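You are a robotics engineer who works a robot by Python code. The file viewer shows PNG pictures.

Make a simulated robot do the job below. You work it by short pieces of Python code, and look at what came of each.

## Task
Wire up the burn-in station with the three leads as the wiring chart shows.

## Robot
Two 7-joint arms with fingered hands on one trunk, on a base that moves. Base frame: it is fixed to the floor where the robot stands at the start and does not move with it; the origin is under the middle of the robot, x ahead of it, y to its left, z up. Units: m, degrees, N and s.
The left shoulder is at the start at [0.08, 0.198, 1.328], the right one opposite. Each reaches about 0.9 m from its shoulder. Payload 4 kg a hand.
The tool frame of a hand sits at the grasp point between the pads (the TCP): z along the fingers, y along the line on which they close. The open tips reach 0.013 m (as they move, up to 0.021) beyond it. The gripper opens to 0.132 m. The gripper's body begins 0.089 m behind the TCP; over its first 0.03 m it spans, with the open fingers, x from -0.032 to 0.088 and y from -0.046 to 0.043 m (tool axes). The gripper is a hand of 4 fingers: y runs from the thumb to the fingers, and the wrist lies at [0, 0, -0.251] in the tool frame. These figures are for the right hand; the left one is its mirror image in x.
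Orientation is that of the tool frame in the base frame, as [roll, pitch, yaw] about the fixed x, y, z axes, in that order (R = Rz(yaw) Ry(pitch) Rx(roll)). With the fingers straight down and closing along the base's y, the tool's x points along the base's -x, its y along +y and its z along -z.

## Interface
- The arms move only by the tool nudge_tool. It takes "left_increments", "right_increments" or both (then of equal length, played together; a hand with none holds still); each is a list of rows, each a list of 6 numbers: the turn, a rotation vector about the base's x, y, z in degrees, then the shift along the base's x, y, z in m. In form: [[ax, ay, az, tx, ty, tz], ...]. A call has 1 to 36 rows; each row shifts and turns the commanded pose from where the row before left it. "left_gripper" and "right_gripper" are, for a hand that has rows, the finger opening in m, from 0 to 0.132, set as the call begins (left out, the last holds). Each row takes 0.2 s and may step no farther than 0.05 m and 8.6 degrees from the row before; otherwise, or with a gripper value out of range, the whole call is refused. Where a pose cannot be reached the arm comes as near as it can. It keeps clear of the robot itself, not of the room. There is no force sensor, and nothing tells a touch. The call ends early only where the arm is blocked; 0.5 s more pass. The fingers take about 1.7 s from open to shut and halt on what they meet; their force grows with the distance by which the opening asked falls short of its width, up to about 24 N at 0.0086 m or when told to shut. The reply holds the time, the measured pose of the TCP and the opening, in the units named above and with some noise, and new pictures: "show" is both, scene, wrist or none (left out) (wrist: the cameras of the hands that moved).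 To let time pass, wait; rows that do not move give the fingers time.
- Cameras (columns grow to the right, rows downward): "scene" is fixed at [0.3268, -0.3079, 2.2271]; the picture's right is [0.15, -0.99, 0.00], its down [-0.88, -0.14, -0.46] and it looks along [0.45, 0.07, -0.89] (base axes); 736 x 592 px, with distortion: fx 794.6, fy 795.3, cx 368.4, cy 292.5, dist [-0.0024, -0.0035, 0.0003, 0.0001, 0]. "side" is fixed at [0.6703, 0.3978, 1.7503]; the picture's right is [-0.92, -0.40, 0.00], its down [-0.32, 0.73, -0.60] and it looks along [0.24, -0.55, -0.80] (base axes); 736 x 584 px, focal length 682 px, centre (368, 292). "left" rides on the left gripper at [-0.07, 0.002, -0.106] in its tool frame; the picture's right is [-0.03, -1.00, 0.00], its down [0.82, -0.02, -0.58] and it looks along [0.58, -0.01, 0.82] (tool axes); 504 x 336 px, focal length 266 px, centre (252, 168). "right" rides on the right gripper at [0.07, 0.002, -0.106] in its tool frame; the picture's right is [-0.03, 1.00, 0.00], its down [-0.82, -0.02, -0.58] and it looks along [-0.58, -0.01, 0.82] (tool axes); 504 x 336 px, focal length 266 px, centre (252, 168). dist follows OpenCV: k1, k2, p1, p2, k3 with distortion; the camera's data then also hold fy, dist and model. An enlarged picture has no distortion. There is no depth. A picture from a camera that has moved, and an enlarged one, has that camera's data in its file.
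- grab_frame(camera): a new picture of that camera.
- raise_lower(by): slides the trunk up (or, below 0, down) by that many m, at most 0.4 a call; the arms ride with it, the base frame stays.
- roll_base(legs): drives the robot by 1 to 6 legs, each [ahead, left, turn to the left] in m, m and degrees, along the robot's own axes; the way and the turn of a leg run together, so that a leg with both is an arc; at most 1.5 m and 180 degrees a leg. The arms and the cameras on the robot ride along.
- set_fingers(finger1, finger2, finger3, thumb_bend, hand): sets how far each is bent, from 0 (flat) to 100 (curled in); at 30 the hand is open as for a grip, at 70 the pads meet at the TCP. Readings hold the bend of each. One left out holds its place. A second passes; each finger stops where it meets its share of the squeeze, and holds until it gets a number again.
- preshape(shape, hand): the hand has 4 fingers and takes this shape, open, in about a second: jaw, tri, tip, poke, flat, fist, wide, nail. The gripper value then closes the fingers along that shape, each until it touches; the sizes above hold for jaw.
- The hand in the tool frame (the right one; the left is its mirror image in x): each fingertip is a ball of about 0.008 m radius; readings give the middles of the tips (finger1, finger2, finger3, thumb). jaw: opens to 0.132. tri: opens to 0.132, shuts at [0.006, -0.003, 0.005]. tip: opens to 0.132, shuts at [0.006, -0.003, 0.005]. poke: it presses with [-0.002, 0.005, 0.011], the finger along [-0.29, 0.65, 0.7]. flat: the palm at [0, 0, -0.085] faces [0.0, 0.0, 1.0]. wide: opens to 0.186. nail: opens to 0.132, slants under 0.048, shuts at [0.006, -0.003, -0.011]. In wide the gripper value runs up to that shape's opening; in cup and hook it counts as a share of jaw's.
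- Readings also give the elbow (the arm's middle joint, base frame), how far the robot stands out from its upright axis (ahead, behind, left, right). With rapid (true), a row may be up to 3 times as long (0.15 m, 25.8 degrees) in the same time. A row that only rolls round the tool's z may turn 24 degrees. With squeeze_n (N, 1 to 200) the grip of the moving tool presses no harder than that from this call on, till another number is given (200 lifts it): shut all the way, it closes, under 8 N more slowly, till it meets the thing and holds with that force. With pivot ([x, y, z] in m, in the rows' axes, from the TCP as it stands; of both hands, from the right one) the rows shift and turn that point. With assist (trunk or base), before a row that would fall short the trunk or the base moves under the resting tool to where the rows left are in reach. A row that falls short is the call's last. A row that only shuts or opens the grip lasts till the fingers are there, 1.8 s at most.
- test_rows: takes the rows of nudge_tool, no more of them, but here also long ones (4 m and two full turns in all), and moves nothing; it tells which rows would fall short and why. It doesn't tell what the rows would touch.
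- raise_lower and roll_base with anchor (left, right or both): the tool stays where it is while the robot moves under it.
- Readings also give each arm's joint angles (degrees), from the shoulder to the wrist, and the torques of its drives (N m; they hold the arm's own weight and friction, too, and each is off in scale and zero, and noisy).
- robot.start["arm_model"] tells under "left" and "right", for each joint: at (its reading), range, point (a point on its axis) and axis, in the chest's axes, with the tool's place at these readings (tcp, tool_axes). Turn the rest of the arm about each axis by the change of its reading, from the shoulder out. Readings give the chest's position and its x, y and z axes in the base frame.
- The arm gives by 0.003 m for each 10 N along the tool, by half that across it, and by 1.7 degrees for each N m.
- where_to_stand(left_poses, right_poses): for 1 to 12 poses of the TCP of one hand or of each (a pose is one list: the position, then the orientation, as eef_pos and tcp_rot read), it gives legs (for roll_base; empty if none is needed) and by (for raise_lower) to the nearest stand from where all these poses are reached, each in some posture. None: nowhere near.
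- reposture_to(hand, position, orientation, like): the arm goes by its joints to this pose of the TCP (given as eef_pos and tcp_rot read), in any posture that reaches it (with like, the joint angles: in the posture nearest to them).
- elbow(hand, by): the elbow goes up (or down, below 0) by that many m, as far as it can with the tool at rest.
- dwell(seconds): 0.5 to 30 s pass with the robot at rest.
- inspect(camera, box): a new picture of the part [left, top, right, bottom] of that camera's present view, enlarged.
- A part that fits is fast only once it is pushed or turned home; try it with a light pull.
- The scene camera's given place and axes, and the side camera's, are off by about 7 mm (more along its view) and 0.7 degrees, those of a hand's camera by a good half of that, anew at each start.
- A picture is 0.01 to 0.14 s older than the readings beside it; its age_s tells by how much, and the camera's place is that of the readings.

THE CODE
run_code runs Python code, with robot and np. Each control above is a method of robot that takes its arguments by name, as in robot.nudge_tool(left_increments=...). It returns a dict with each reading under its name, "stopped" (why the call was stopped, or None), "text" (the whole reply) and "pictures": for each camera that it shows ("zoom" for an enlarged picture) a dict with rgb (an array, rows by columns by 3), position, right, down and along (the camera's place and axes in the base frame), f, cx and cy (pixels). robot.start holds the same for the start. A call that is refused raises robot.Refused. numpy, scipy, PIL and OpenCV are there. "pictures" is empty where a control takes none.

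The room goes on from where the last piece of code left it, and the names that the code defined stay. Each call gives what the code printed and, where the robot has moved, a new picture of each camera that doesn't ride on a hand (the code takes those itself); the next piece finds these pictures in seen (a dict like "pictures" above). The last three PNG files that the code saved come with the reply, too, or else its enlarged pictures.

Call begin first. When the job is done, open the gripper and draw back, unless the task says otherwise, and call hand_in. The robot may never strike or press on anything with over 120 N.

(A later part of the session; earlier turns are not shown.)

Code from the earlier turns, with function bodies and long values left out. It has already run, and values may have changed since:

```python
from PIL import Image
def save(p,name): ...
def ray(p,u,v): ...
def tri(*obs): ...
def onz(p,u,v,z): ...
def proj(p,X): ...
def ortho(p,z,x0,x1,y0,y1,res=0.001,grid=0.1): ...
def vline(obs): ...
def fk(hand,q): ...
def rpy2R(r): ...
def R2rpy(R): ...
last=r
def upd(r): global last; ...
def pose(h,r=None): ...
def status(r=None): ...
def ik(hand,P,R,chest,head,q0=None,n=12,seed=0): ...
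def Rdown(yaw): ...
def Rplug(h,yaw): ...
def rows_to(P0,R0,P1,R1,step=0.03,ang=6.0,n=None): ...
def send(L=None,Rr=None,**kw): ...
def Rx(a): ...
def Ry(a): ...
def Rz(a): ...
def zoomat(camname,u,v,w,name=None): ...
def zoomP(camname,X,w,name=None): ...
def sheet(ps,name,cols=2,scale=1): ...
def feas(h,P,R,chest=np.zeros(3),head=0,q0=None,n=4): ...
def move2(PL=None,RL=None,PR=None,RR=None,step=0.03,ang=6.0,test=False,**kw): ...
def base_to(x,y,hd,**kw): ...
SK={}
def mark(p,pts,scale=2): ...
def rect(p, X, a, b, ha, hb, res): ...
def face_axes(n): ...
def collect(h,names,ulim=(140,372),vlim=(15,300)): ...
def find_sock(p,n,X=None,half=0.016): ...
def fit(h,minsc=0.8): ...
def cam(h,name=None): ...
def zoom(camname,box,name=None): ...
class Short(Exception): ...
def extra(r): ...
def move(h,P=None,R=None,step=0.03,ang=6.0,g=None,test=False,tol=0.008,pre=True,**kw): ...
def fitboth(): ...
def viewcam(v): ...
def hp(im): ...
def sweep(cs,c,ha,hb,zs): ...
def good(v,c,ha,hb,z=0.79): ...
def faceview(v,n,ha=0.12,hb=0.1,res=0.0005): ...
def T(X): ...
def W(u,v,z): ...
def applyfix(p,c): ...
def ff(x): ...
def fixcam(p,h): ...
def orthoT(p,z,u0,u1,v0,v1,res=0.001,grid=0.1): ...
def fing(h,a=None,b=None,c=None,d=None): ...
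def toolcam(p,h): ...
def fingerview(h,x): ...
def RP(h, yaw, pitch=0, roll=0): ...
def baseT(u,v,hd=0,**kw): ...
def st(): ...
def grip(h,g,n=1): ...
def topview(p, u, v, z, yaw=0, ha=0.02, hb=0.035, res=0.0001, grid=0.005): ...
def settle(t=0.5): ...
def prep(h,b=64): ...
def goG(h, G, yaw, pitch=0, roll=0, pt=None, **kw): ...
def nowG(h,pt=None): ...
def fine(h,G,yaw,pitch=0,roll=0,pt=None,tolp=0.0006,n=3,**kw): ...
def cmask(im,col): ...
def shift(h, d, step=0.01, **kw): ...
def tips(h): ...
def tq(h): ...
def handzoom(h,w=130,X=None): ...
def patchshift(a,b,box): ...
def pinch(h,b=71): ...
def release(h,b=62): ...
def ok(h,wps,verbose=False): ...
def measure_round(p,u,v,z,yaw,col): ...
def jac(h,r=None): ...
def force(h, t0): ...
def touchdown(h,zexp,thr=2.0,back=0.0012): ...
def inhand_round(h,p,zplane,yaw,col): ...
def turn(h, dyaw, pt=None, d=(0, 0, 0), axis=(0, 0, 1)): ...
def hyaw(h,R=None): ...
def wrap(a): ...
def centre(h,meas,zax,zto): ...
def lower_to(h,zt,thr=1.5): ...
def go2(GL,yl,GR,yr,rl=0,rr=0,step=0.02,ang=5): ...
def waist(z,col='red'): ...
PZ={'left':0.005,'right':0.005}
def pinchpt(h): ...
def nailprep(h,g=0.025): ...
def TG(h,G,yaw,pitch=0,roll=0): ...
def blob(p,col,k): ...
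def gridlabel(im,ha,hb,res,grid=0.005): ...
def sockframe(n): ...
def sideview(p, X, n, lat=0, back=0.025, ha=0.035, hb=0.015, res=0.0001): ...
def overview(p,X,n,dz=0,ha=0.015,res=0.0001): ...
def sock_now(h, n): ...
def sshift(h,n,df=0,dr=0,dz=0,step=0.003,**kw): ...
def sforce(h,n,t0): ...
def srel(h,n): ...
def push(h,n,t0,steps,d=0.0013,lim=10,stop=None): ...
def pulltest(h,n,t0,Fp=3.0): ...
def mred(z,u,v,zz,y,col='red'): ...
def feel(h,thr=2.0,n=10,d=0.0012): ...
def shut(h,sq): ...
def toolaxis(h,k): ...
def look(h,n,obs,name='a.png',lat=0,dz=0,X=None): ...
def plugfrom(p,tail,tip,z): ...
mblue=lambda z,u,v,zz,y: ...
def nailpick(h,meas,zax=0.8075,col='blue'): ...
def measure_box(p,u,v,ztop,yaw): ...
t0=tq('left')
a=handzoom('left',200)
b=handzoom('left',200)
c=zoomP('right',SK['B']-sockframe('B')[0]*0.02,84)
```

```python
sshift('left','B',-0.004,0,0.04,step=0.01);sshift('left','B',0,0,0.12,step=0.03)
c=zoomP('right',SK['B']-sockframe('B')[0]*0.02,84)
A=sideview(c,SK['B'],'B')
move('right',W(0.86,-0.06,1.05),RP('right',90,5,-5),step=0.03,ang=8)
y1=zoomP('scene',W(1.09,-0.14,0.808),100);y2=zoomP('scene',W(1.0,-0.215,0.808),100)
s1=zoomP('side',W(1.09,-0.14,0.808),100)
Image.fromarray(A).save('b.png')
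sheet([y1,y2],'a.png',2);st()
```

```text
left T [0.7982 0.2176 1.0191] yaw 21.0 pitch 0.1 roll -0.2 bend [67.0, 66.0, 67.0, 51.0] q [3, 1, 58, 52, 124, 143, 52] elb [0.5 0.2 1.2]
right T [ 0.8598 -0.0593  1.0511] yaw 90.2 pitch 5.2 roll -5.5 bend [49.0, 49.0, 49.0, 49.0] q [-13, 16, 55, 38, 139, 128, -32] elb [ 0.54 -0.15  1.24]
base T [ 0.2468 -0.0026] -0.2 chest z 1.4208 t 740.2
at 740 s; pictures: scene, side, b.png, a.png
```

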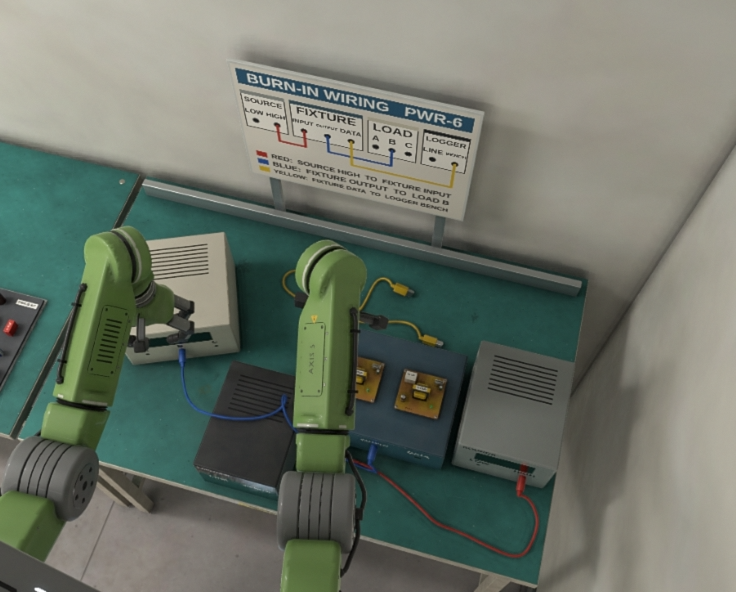

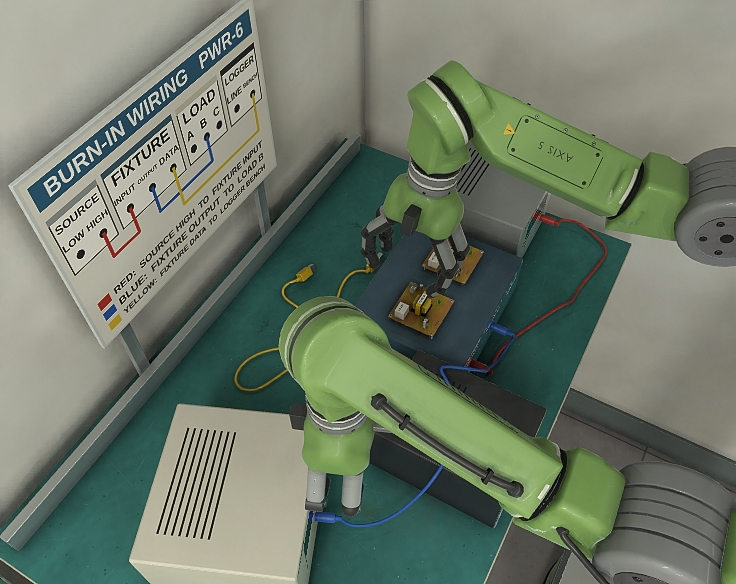

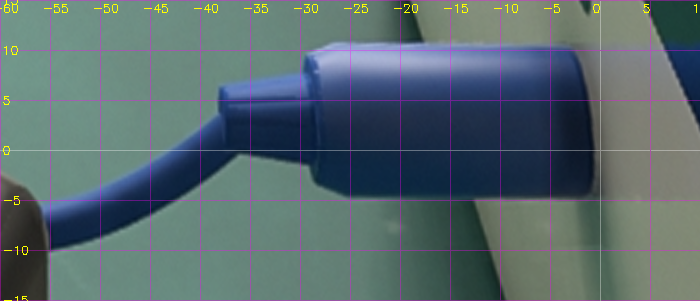

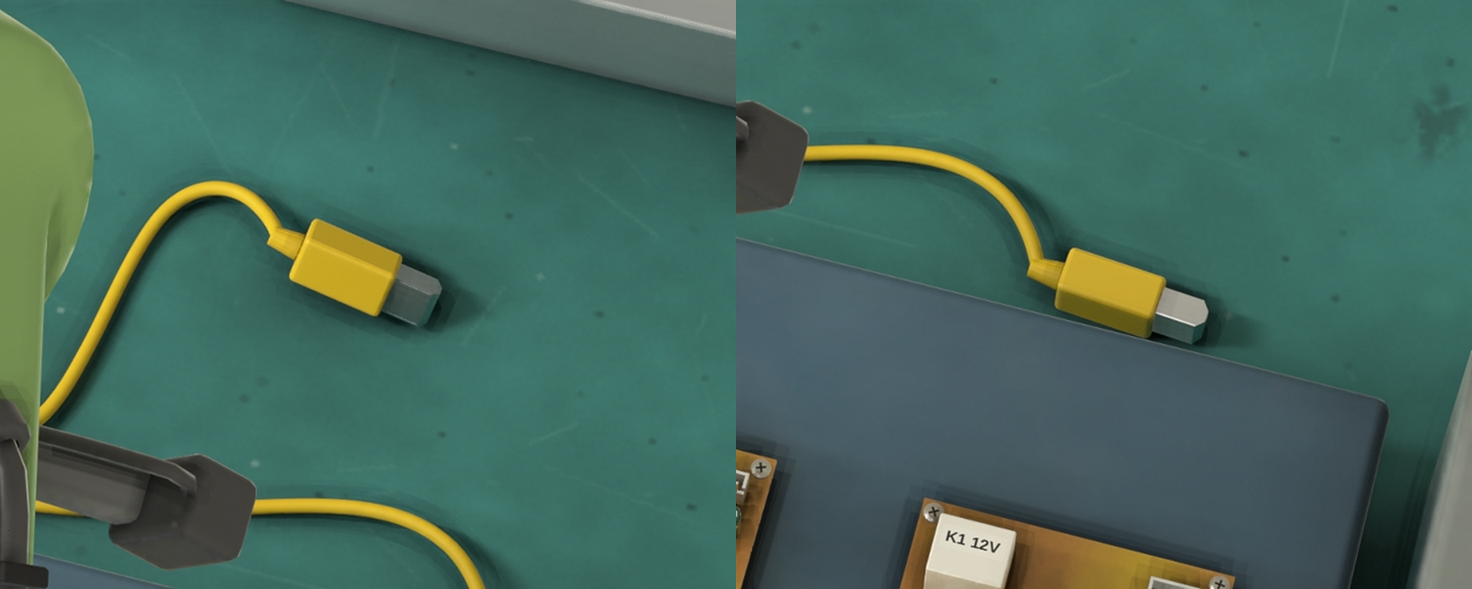

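```python
move('right',W(0.79,-0.12,1.05),RP('right',90,0,0),step=0.03,ang=8)
move('left',W(0.78,0.24,1.05),RP('left',0,0,0),step=0.03,ang=8)
baseT(0.49,-0.10,0);st()
```

```text
base [0.4791, -0.1552, -6.3] []
left T [1.0244 0.1405 1.0473] yaw 0.1 pitch -0.0 roll 0.1 bend [67.0, 66.0, 67.0, 51.0] q [6, -5, 71, 47, 120, 147, 25] elb [0.73 0.11 1.22]
right T [ 1.0353 -0.2161  1.0463] yaw 90.2 pitch -0.2 roll 0.7 bend [49.0, 49.0, 49.0, 49.0] q [-10, -1, 73, 37, 125, 141, -45] elb [ 0.74 -0.27  1.23]
base T [ 0.4931 -0.1025] -0.1 chest z 1.4197 t 745.2
at 745 s; pictures: scene, side
```

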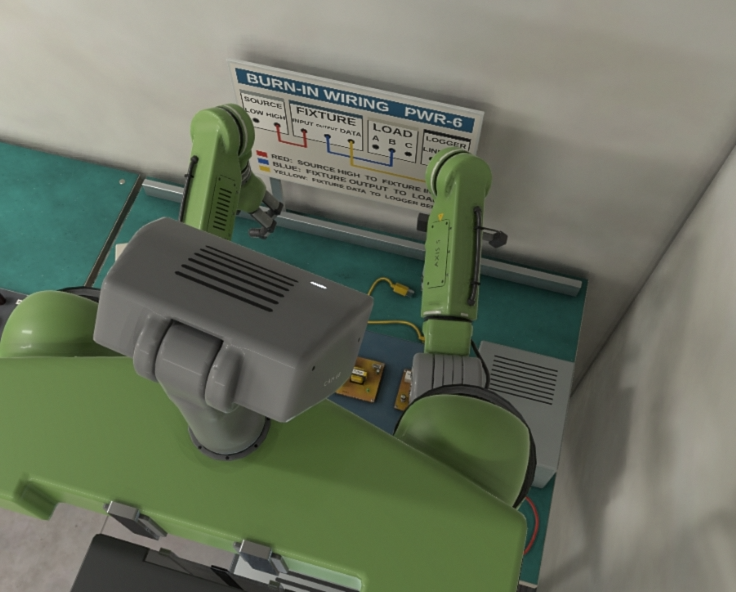

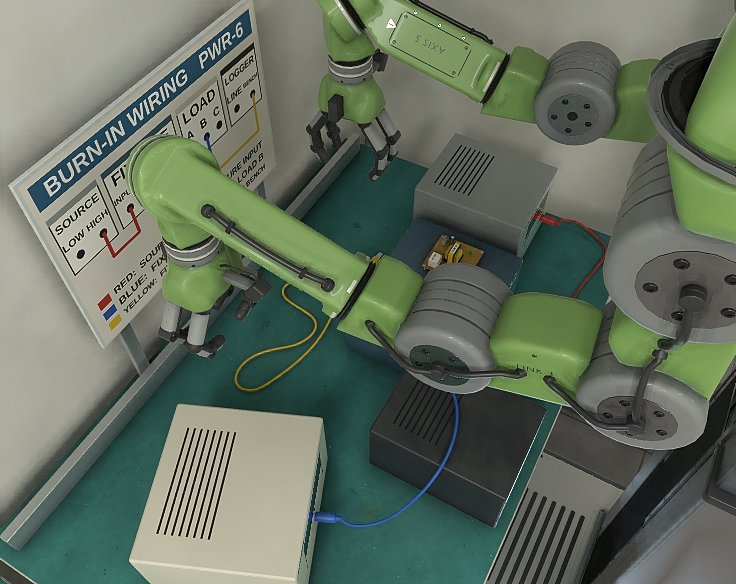

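```python
move('right',W(1.055,-0.27,0.98),RP('right',90,10,0),step=0.03)
move('right',W(1.055,-0.27,0.89),RP('right',90,10,0),step=0.02)
settle(0.5);st()
a=cam('right');b=zoomP('right',W(1.085,-0.145,0.81),84);c=zoomP('right',W(1.0,-0.225,0.81),100)
sheet([a,b,c],'a.png',3)
```

```text
left T [1.0234 0.1412 1.0483] yaw 0.2 pitch -0.0 roll 0.1 bend [67.0, 66.0, 67.0, 51.0] q [6, -5, 71, 47, 120, 147, 25] elb [0.72 0.11 1.22]
right T [ 1.0573 -0.2674  0.8892] yaw 89.9 pitch 10.1 roll -0.1 bend [49.0, 49.0, 49.0, 49.0] q [2, 9, 41, 40, 155, 110, -37] elb [ 0.75 -0.3   1.18]
base T [ 0.493  -0.1026] -0.1 chest z 1.4204 t 748.3
at 748 s; pictures: scene, side, a.png
```

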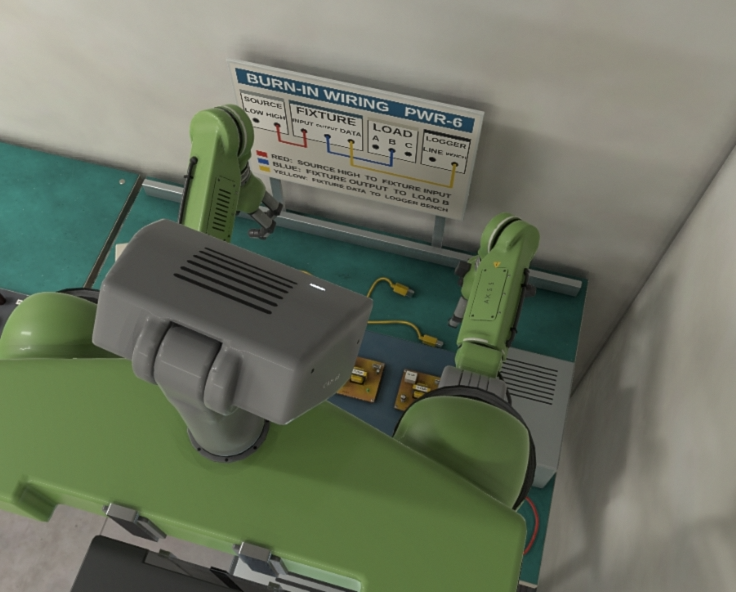

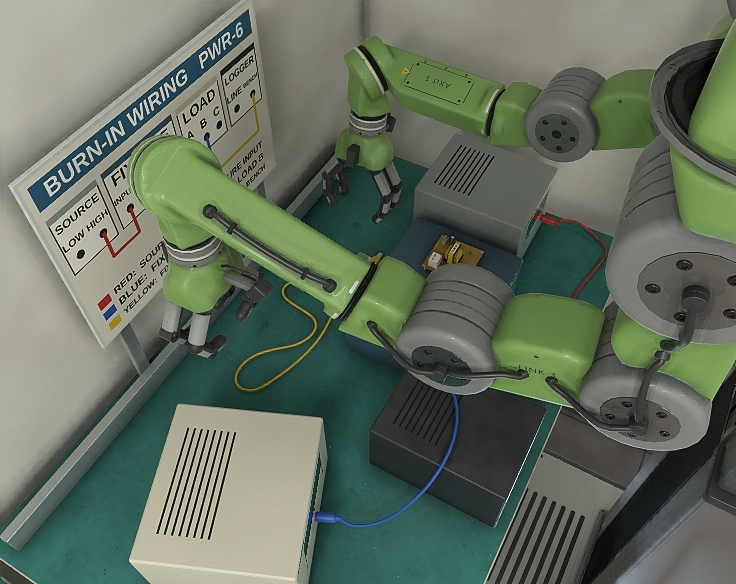

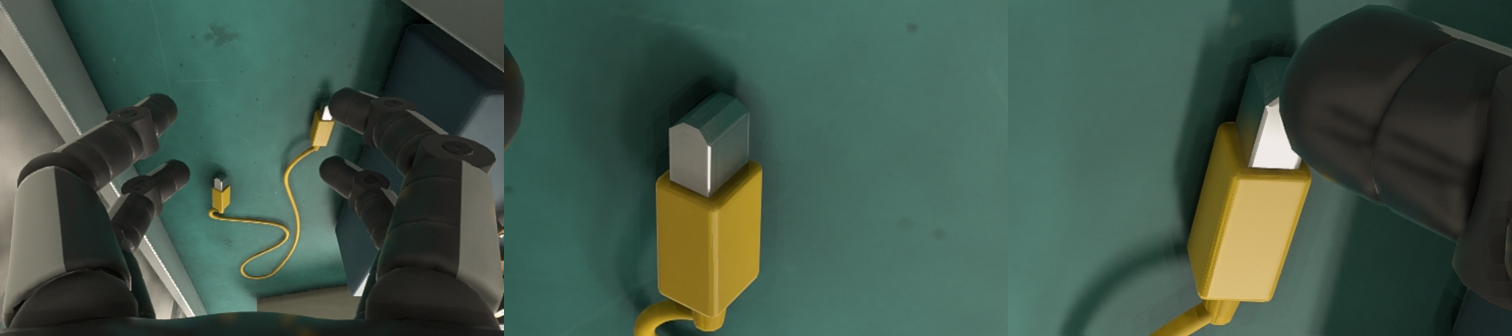

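```python
move('right',W(1.04,-0.24,0.96),RP('right',90,0,0),step=0.03)
prep('right',69);PZ['right']=0.005
goG('right',[1.0,-0.215,0.95],177,step=0.03,ang=8)
print(ok('right',[(W(0.98,-0.215,0.812)-RP('right',177)@pinchpt('right'),RP('right',177))],True))
goG('right',[0.995,-0.215,0.905],177,step=0.02);settle(0.5);st()
z=zoomP('right',W(1.0,-0.215,0.81),140)
A=topview(z,1.0015,-0.215,0.818,-90,0.03,0.035)
Image.fromarray(A).save('b.png')
sheet([cam('right'),z],'a.png',2)
```

```text
right [74.0, 69.0, 69.0, 59.0] [[0.0183, 0.0098, -0.0115], [-0.0177, 0.0102, 0.0052], [-0.0178, -0.0092, 0.0051], [0.0176, -0.0096, -0.0107]]
every row is in reach
left T [1.0229 0.1417 1.0473] yaw 0.2 pitch -0.0 roll 0.1 bend [67.0, 66.0, 67.0, 51.0] q [6, -5, 71, 47, 120, 147, 25] elb [0.72 0.11 1.22]
right T [ 1.0095 -0.2166  0.9137] yaw 176.8 pitch -0.0 roll 0.0 bend [74.0, 69.0, 69.0, 59.0] q [-11, -8, 62, 39, 143, 114, -114] elb [ 0.71 -0.27  1.18]
base T [ 0.493  -0.1026] -0.1 chest z 1.4199 t 763.0
at 763 s; pictures: scene, side, b.png, a.png
```

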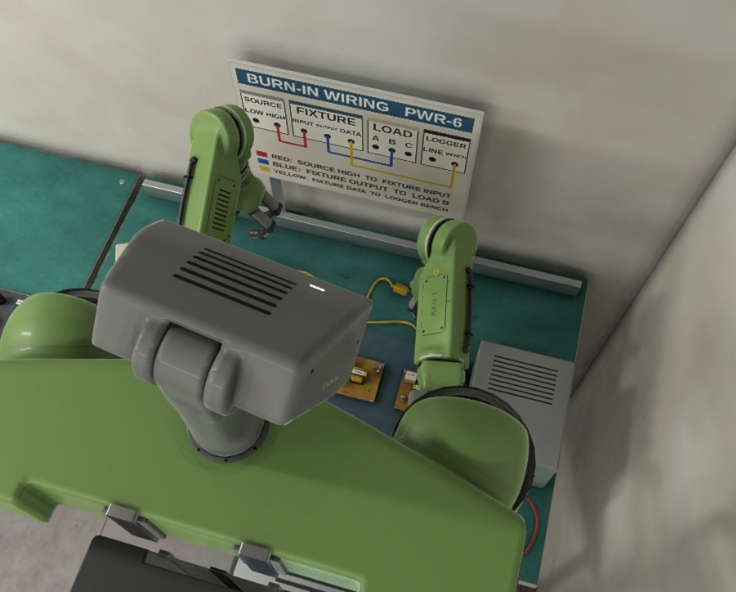

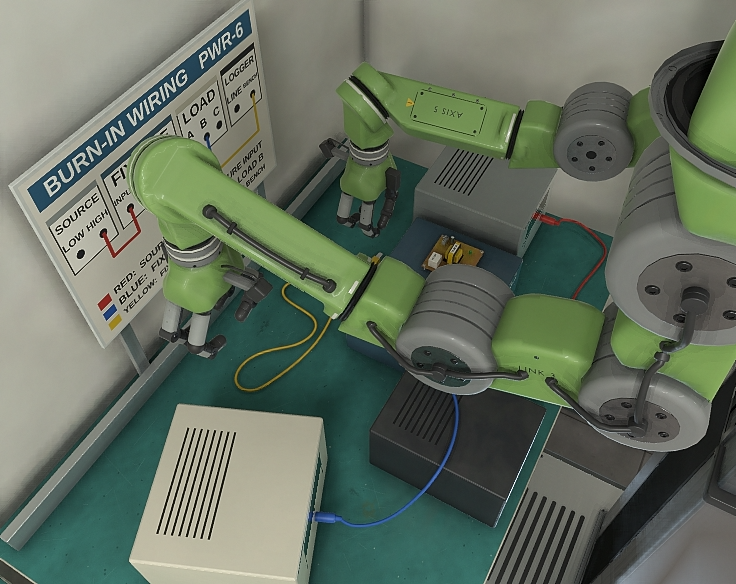

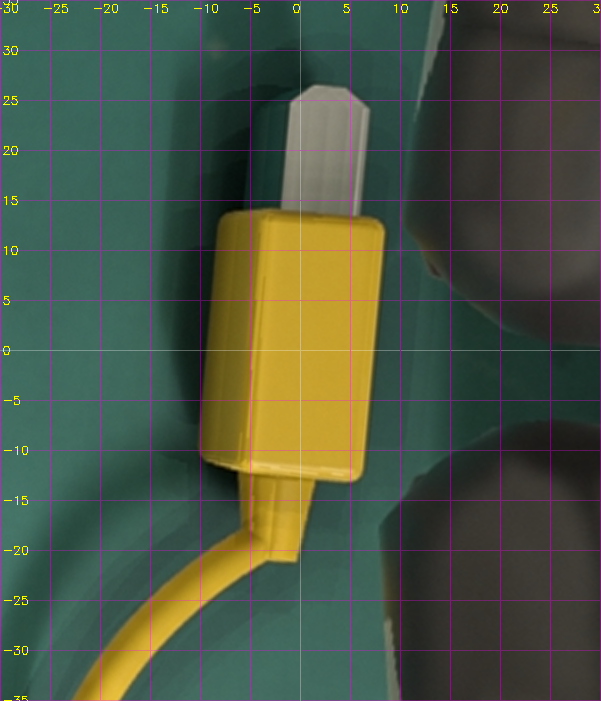

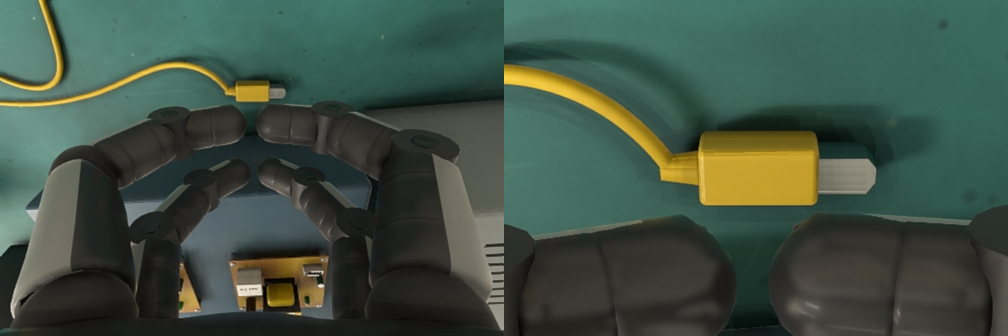

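```python
goG('right',[0.980,-0.215,0.895],177,step=0.01)
t0=tq('right')
goG('right',[0.980,-0.215,0.85],177,step=0.008);print(nowG('right'),force('right',t0))
a=handzoom('right',220)
goG('right',[0.980,-0.215,0.828],177,step=0.006);print(nowG('right'),force('right',t0))
b=handzoom('right',220)
sheet([a,b,cam('right')],'a.png',3)
```

```text
[ 0.9819 -0.2162  0.8492] [-0.1685 -0.1004 -0.2377]
[ 0.981  -0.2154  0.8281] [-0.3475 -0.0721 -0.3294]
at 767 s; pictures: scene, side, a.png
```

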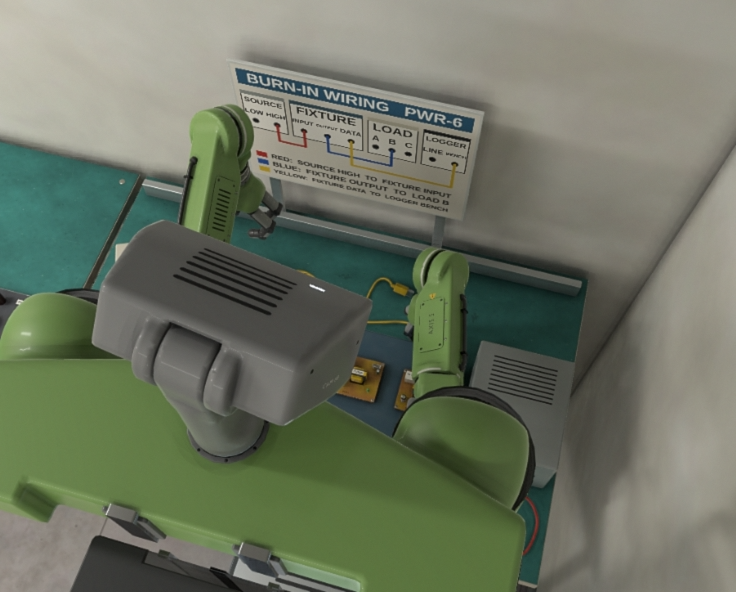

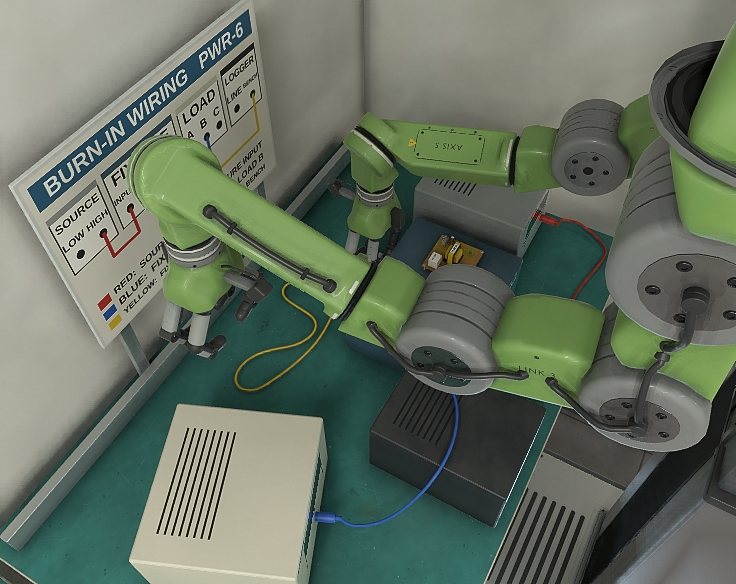

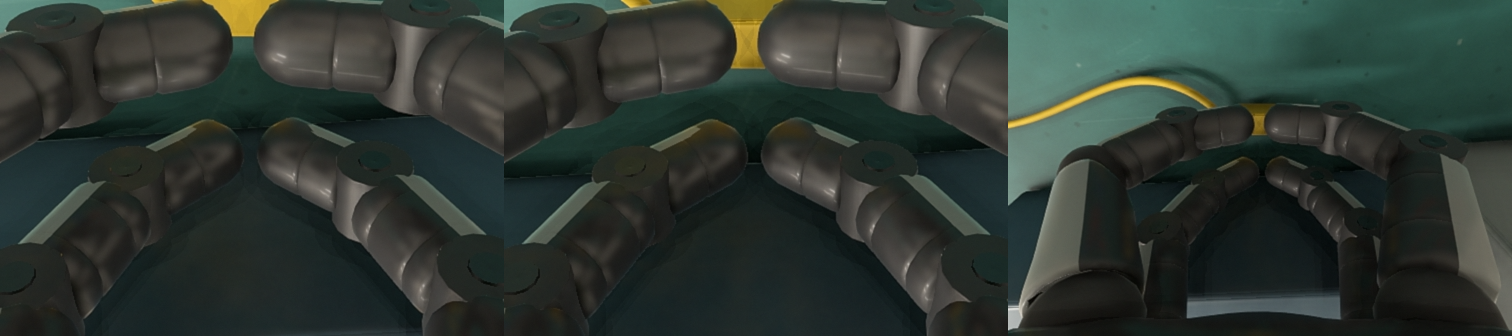

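```python
goG('right',[0.980,-0.215,0.8125],177,step=0.004);print(nowG('right'),force('right',t0))
ims=[handzoom('right',220)]
shift('right',[0.020,-0.001,0],0.004);ims.append(handzoom('right',220));print(nowG('right'),force('right',t0))
for k in range(4):
    shift('right',[0.007,0,0.0028],0.003);ims.append(handzoom('right',220));print(nowG('right'),force('right',t0))
sheet(ims,'a.png',3)
```

```text
[ 0.9799 -0.2164  0.8122] [-0.5255 -0.2272  0.2689]
[ 0.999  -0.2156  0.8128] [0.0686 0.2169 0.1318]
[ 1.0059 -0.2149  0.8159] [-0.8478 -0.5195  1.4696]
[ 1.0138 -0.2161  0.8169] [-0.3636  0.1294 -0.2246]
[ 1.0199 -0.2175  0.8218] [-0.3691  0.189  -0.1295]
[ 1.0261 -0.2169  0.8233] [-0.0075  0.0918 -0.4325]
at 773 s; pictures: scene, side, a.png
```

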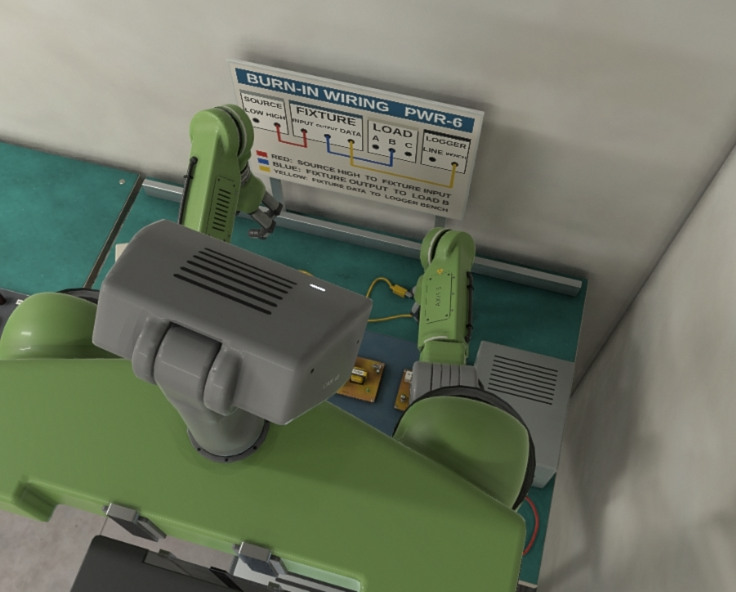

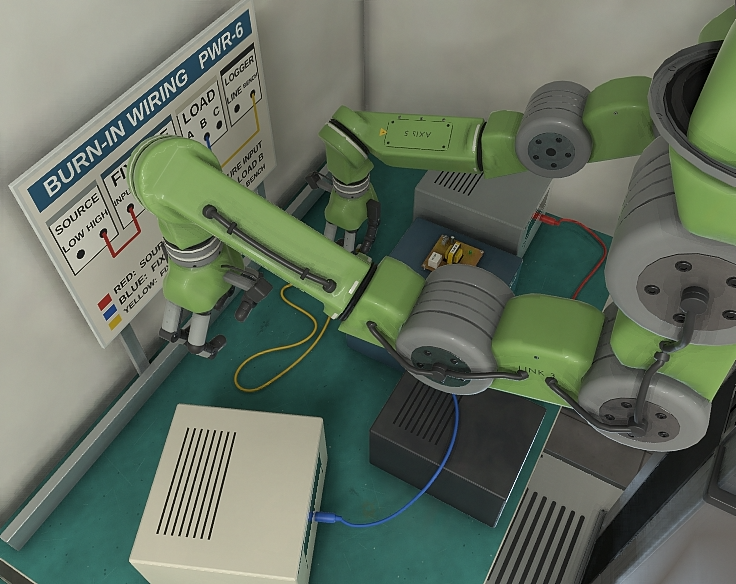

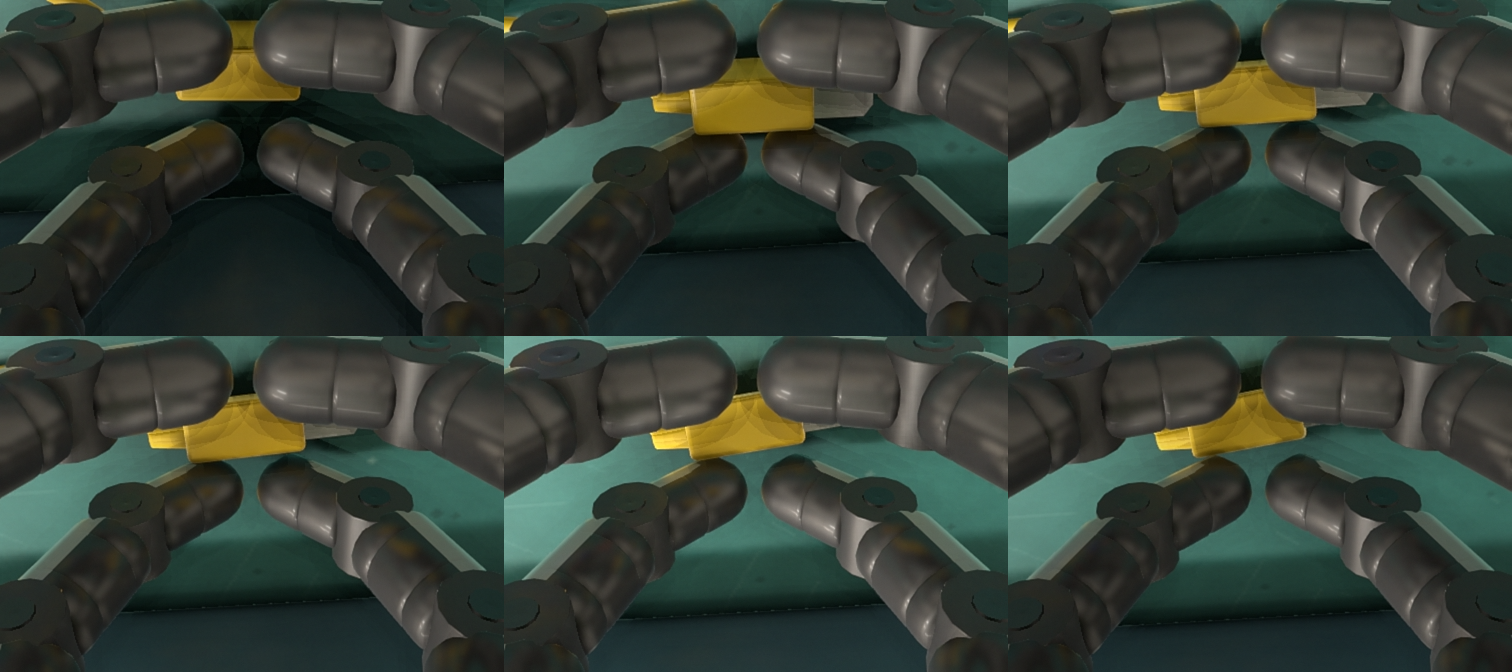

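```python
shift('right',[-0.004,0,0.01],0.005);shift('right',[0,0,0.08],0.02)
z0=zoomP('right',W(1.04,-0.215,0.81),140)
move('right',W(1.055,-0.27,0.91),RP('right',90,0,0),step=0.02,ang=8)
upd(robot.preshape(shape='jaw',hand='right'));grip('right',0.075)
move('right',W(1.055,-0.27,0.89),RP('right',90,10,0),step=0.02);settle(0.5)
a=cam('right');b=zoomP('right',W(1.085,-0.145,0.81),84);c=zoomP('right',W(1.04,-0.225,0.81),100)
sheet([a,b,c],'a.png',3)
```

```text
at 782 s; pictures: scene, side, a.png
```

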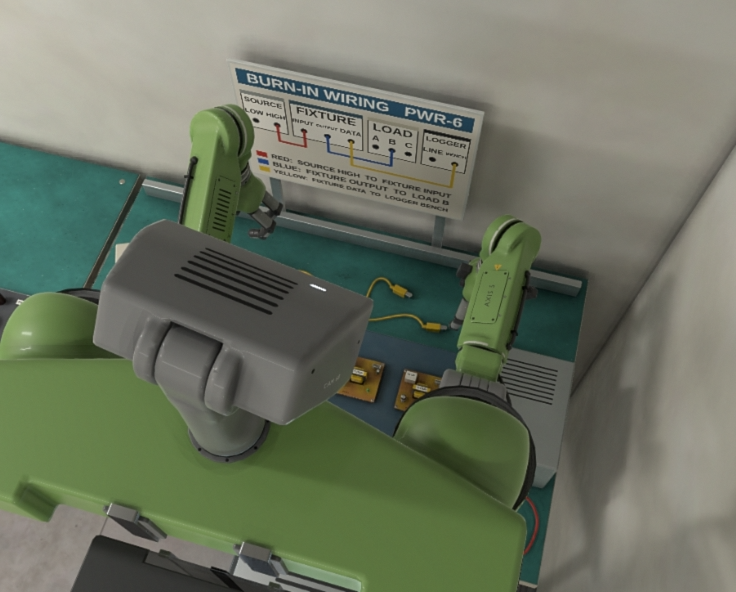

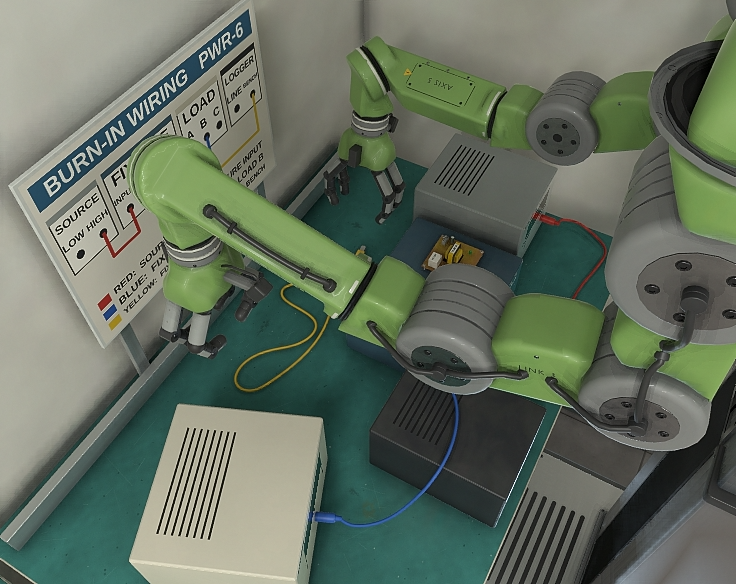

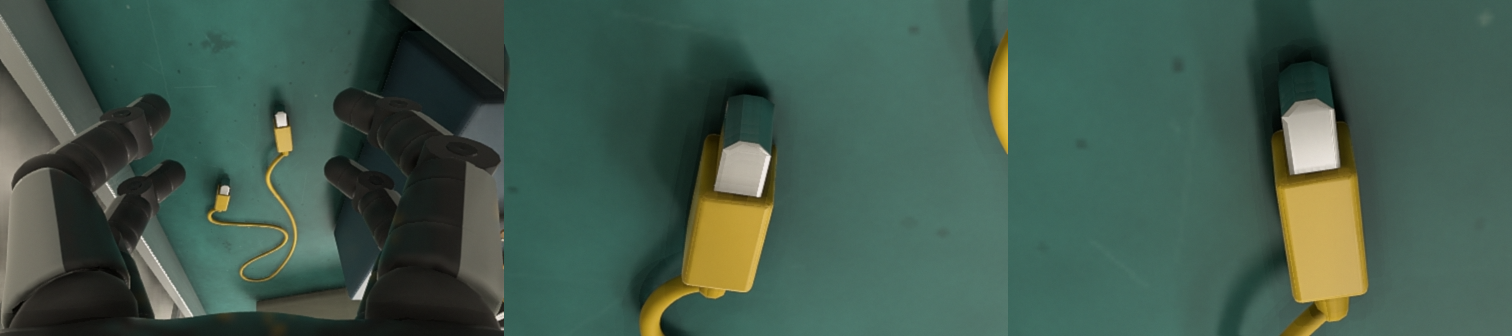

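```python
A=topview(c,1.04,-0.215,0.818,-90,0.025,0.035);B=topview(b,1.085,-0.13,0.818,-90,0.025,0.035)
Image.fromarray(np.hstack([A,B])).save('a.png')
print(last['right_fingertips'])
```

```text
[[0.0177, 0.0449, 0.0046], [-0.0177, 0.0457, 0.005], [-0.0177, -0.0447, 0.0053], [0.0179, -0.0463, 0.0045]]
at 782 s; pictures: a.png
```

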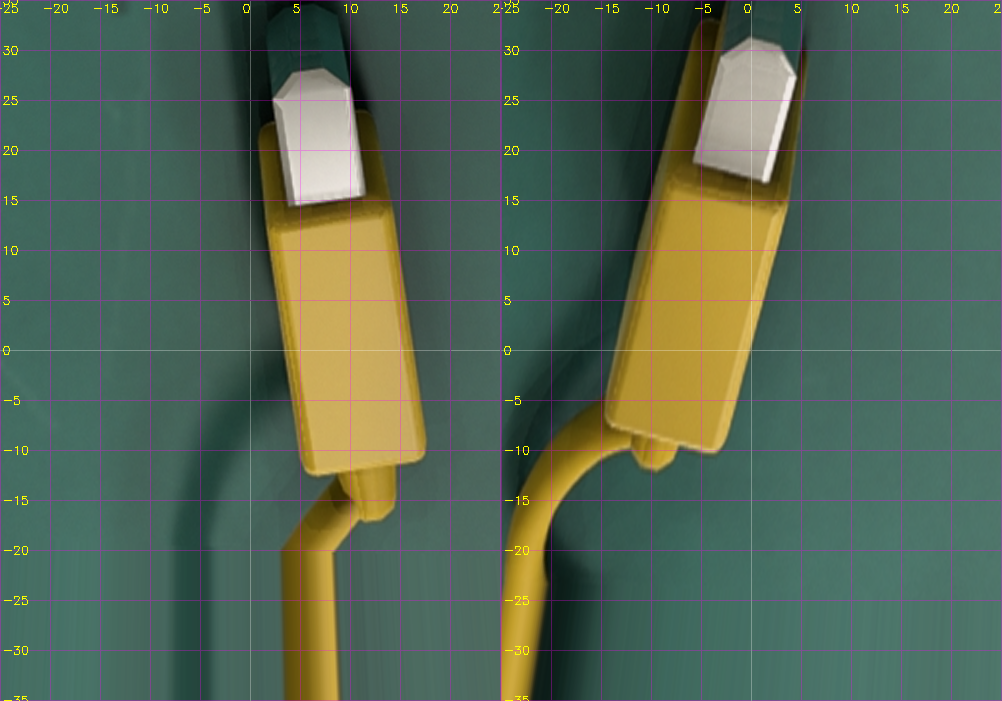

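```python
def rollpath(x0=-7.0,phis=(0,12,24,36,48,60,72,82,90)):
    # ball centre (mm) from the plug's centre line / table top, rolling toward +x about the rounded bottom edge
    rc=1.2;out=[];pc=(-(13-2*rc)-(x0+rc))/-8.0   # angle (rad) at which the contact reaches the corner
    for p in np.radians(phis):
        rot=lambda a,b:np.array([a*np.cos(p)+b*np.sin(p),-a*np.sin(p)+b*np.cos(p)])
        piv=np.array([6.5-rc+rc*p,rc])
        if p<=pc: c=piv+rot(x0+rc-8*p,17-rc+8)
        else:
            a=pc+(p-pc)*rc/(8+rc);c=piv+rot(-(13-2*rc),17-2*rc)+(8+rc)*np.array([np.sin(a),np.cos(a)])
        out.append(c)
    return np.array(out)
pp=rollpath();print(pp.round(1))
grip('right',0.045);settle(1.0)
tp=np.array(last['right_fingertips']);print(tp)
ft=np.array([-0.0177,tp[1][1],0.005])
Y2=np.array([1.0304,-0.2158]);hd=98.2
e=np.array([np.cos(np.radians(hd-90)),np.sin(np.radians(hd-90))])
def ftpos(h,pt):
    P,R=pose(h);return T(P+R@pt)
goG('right',[*(Y2+e*pp[0,0]/1000),0.86],hd,pt=ft,step=0.02)
goG('right',[*(Y2+e*pp[0,0]/1000),0.836],hd,pt=ft,step=0.008);settle(0.4)
z=zoomP('right',W(*Y2,0.815),160);print(ftpos('right',ft))
A=topview(z,*Y2,0.818,hd,0.025,0.03);B=topview(z,*ftpos('right',ft),hd,0.025,0.03)
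Image.fromarray(np.hstack([A,B])).save('b.png');sheet([cam('right'),z],'a.png',2)
```

```text
[[-0.5 25. ]
 [ 3.2 26. ]
 [ 7.1 26.7]
 [11.3 26.8]
 [15.5 26.3]
 [19.5 25. ]
 [23.2 22.9]
 [26.  20.7]
 [27.9 18.7]]
[[ 0.0187  0.0297  0.0051]
 [-0.0187  0.0303  0.0043]
 [-0.0188 -0.0299  0.0058]
 [ 0.0181 -0.031   0.005 ]]
Traceback (most recent call last):
  File "code129", line 21, in <module>
    goG('right',[*(Y2+e*pp[0,0]/1000),0.836],hd,pt=ft,step=0.008);settle(0.4)
                                                                  ~~~~~~^^^^^
  File "code31", line 2, in settle
    def settle(t=0.5): return upd(robot.dwell(seconds=t))
                                  ~~~~~~~~~~~^^^^^^^^^^^
Refused: 0.4 is not a number from 0.5 to 30
at 787 s; pictures: scene, side
```

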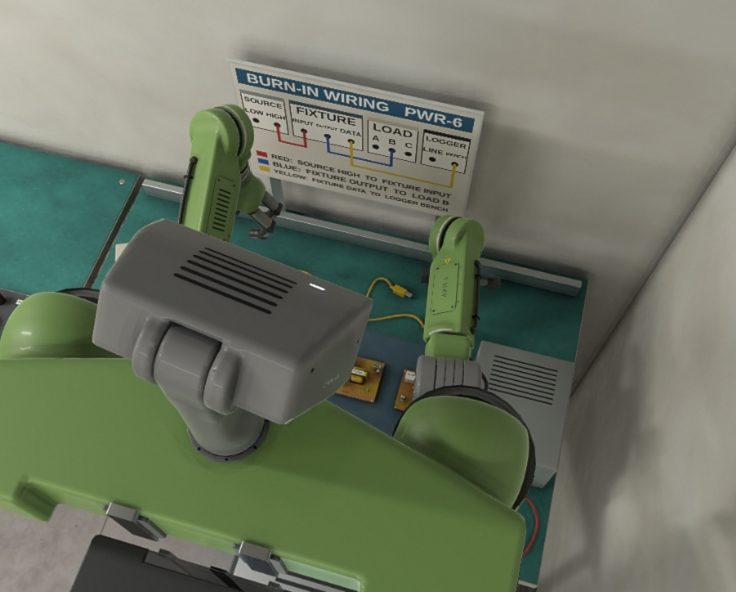

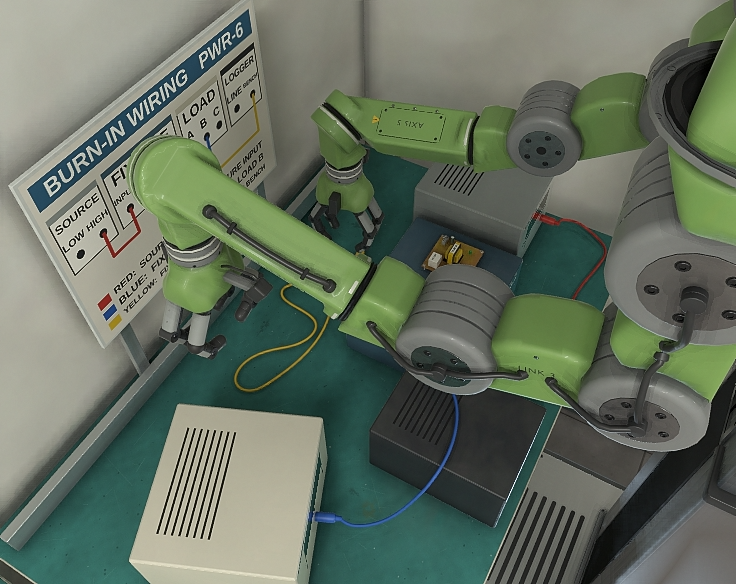

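```python
settle(0.5)
z=zoomP('right',W(*Y2,0.815),160);print(ftpos('right',ft))
A=topview(z,*Y2,0.818,hd,0.025,0.03);B=topview(z,*ftpos('right',ft),hd,0.025,0.03)
Image.fromarray(np.hstack([A,B])).save('b.png');sheet([cam('right'),z],'a.png',2)
```

```text
[ 1.0293 -0.2152  0.8375]
at 788 s; pictures: scene, side, b.png, a.png
```

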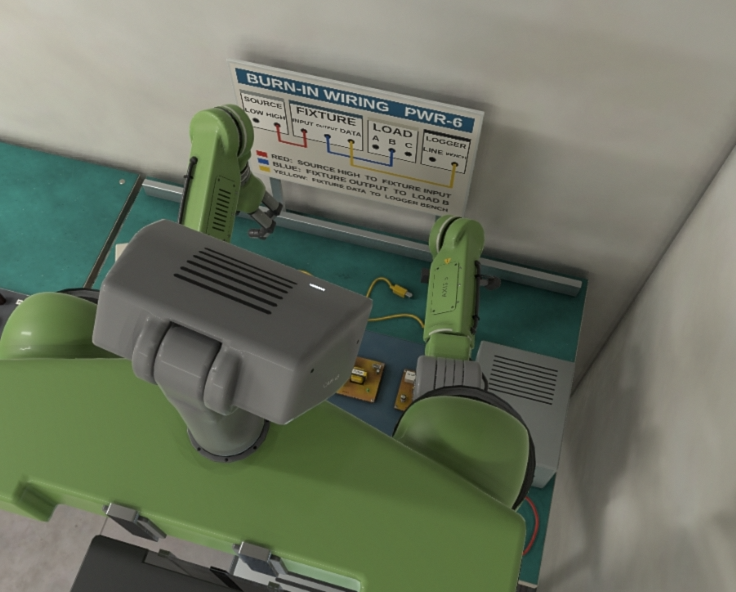

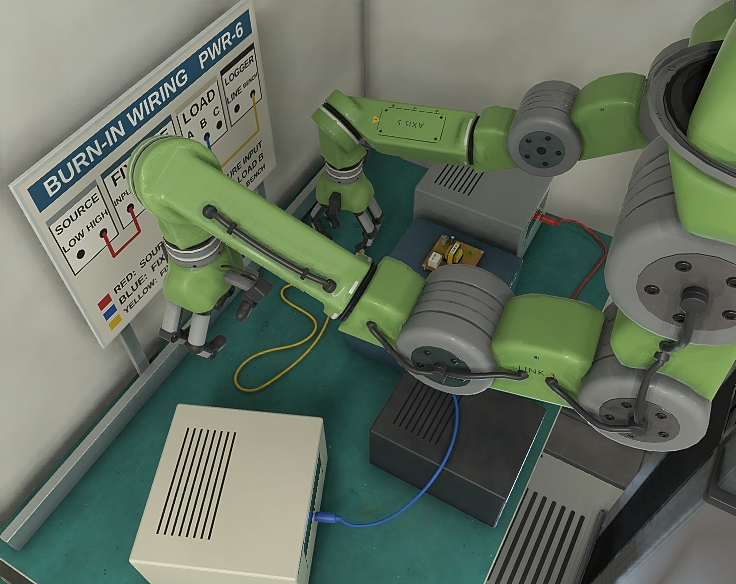

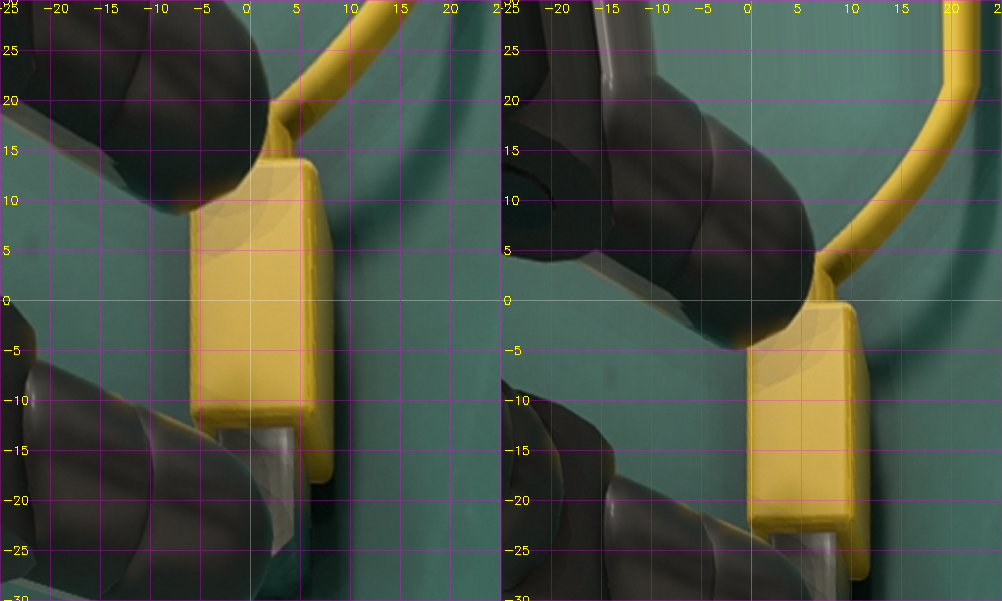

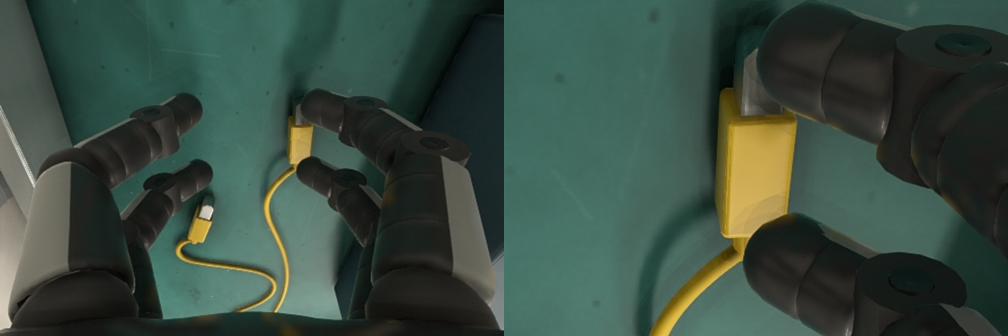

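```python
def rollunder(h,ft,e,pp,Fz=2.2,n=None,zoomw=160):
    t0=tq(h);log=[];ims=[]
    shift(h,[0,0,0.829-ftpos(h,ft)[2]],0.003)
    for i in range(8):
        shift(h,[0,0,-0.0009]);F=force(h,t0);log.append((float(ftpos(h,ft)[2].round(4)),float(F[2].round(1))))
        if F[2]>Fz:break
    print('touch',log);C=ftpos(h,ft);Xc=W(C[0]+e[0]*0.01,C[1]+e[1]*0.01,0.812);ims.append(zoomP(h,Xc,zoomw))
    for k in range(1,len(pp) if n is None else n):
        d=(pp[k]-pp[k-1])/1000;corr=float(np.clip((F[2]-Fz-0.5)*0.00025,-0.0006,0.0012))
        shift(h,[e[0]*d[0],e[1]*d[0],d[1]+corr],0.0025);F=force(h,t0);print(k,ftpos(h,ft).round(4),F.round(1))
        ims.append(zoomP(h,Xc,zoomw))
        if np.linalg.norm(F)>14:break
    return ims,t0
ims,t0=rollunder('right',ft,e,pp,n=8)
sheet(ims,'a.png',3)
```

```text
touch [(0.8282, 0.6), (0.8267, 0.6), (0.8279, 0.6), (0.8252, 0.7), (0.8253, 1.0), (0.8246, 2.5)]
1 [ 1.032  -0.2152  0.8246] [-0.2 -0.2  0.4]
2 [ 1.0367 -0.2132  0.8249] [-0.2 -0.1  2.3]
3 [ 1.0399 -0.2141  0.8248] [ 0.1  0.  -0.3]
4 [ 1.0441 -0.2135  0.8229] [-0.9 -0.4  1.1]
5 [ 1.0496 -0.2126  0.8202] [-0.1 -0.  -0.2]
6 [ 1.052  -0.2109  0.8182] [ 0.5  0.1 -1.5]
7 [ 1.0558 -0.2095  0.8155] [ 0.4  0.2 -1.1]
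at 797 s; pictures: scene, side, a.png
```

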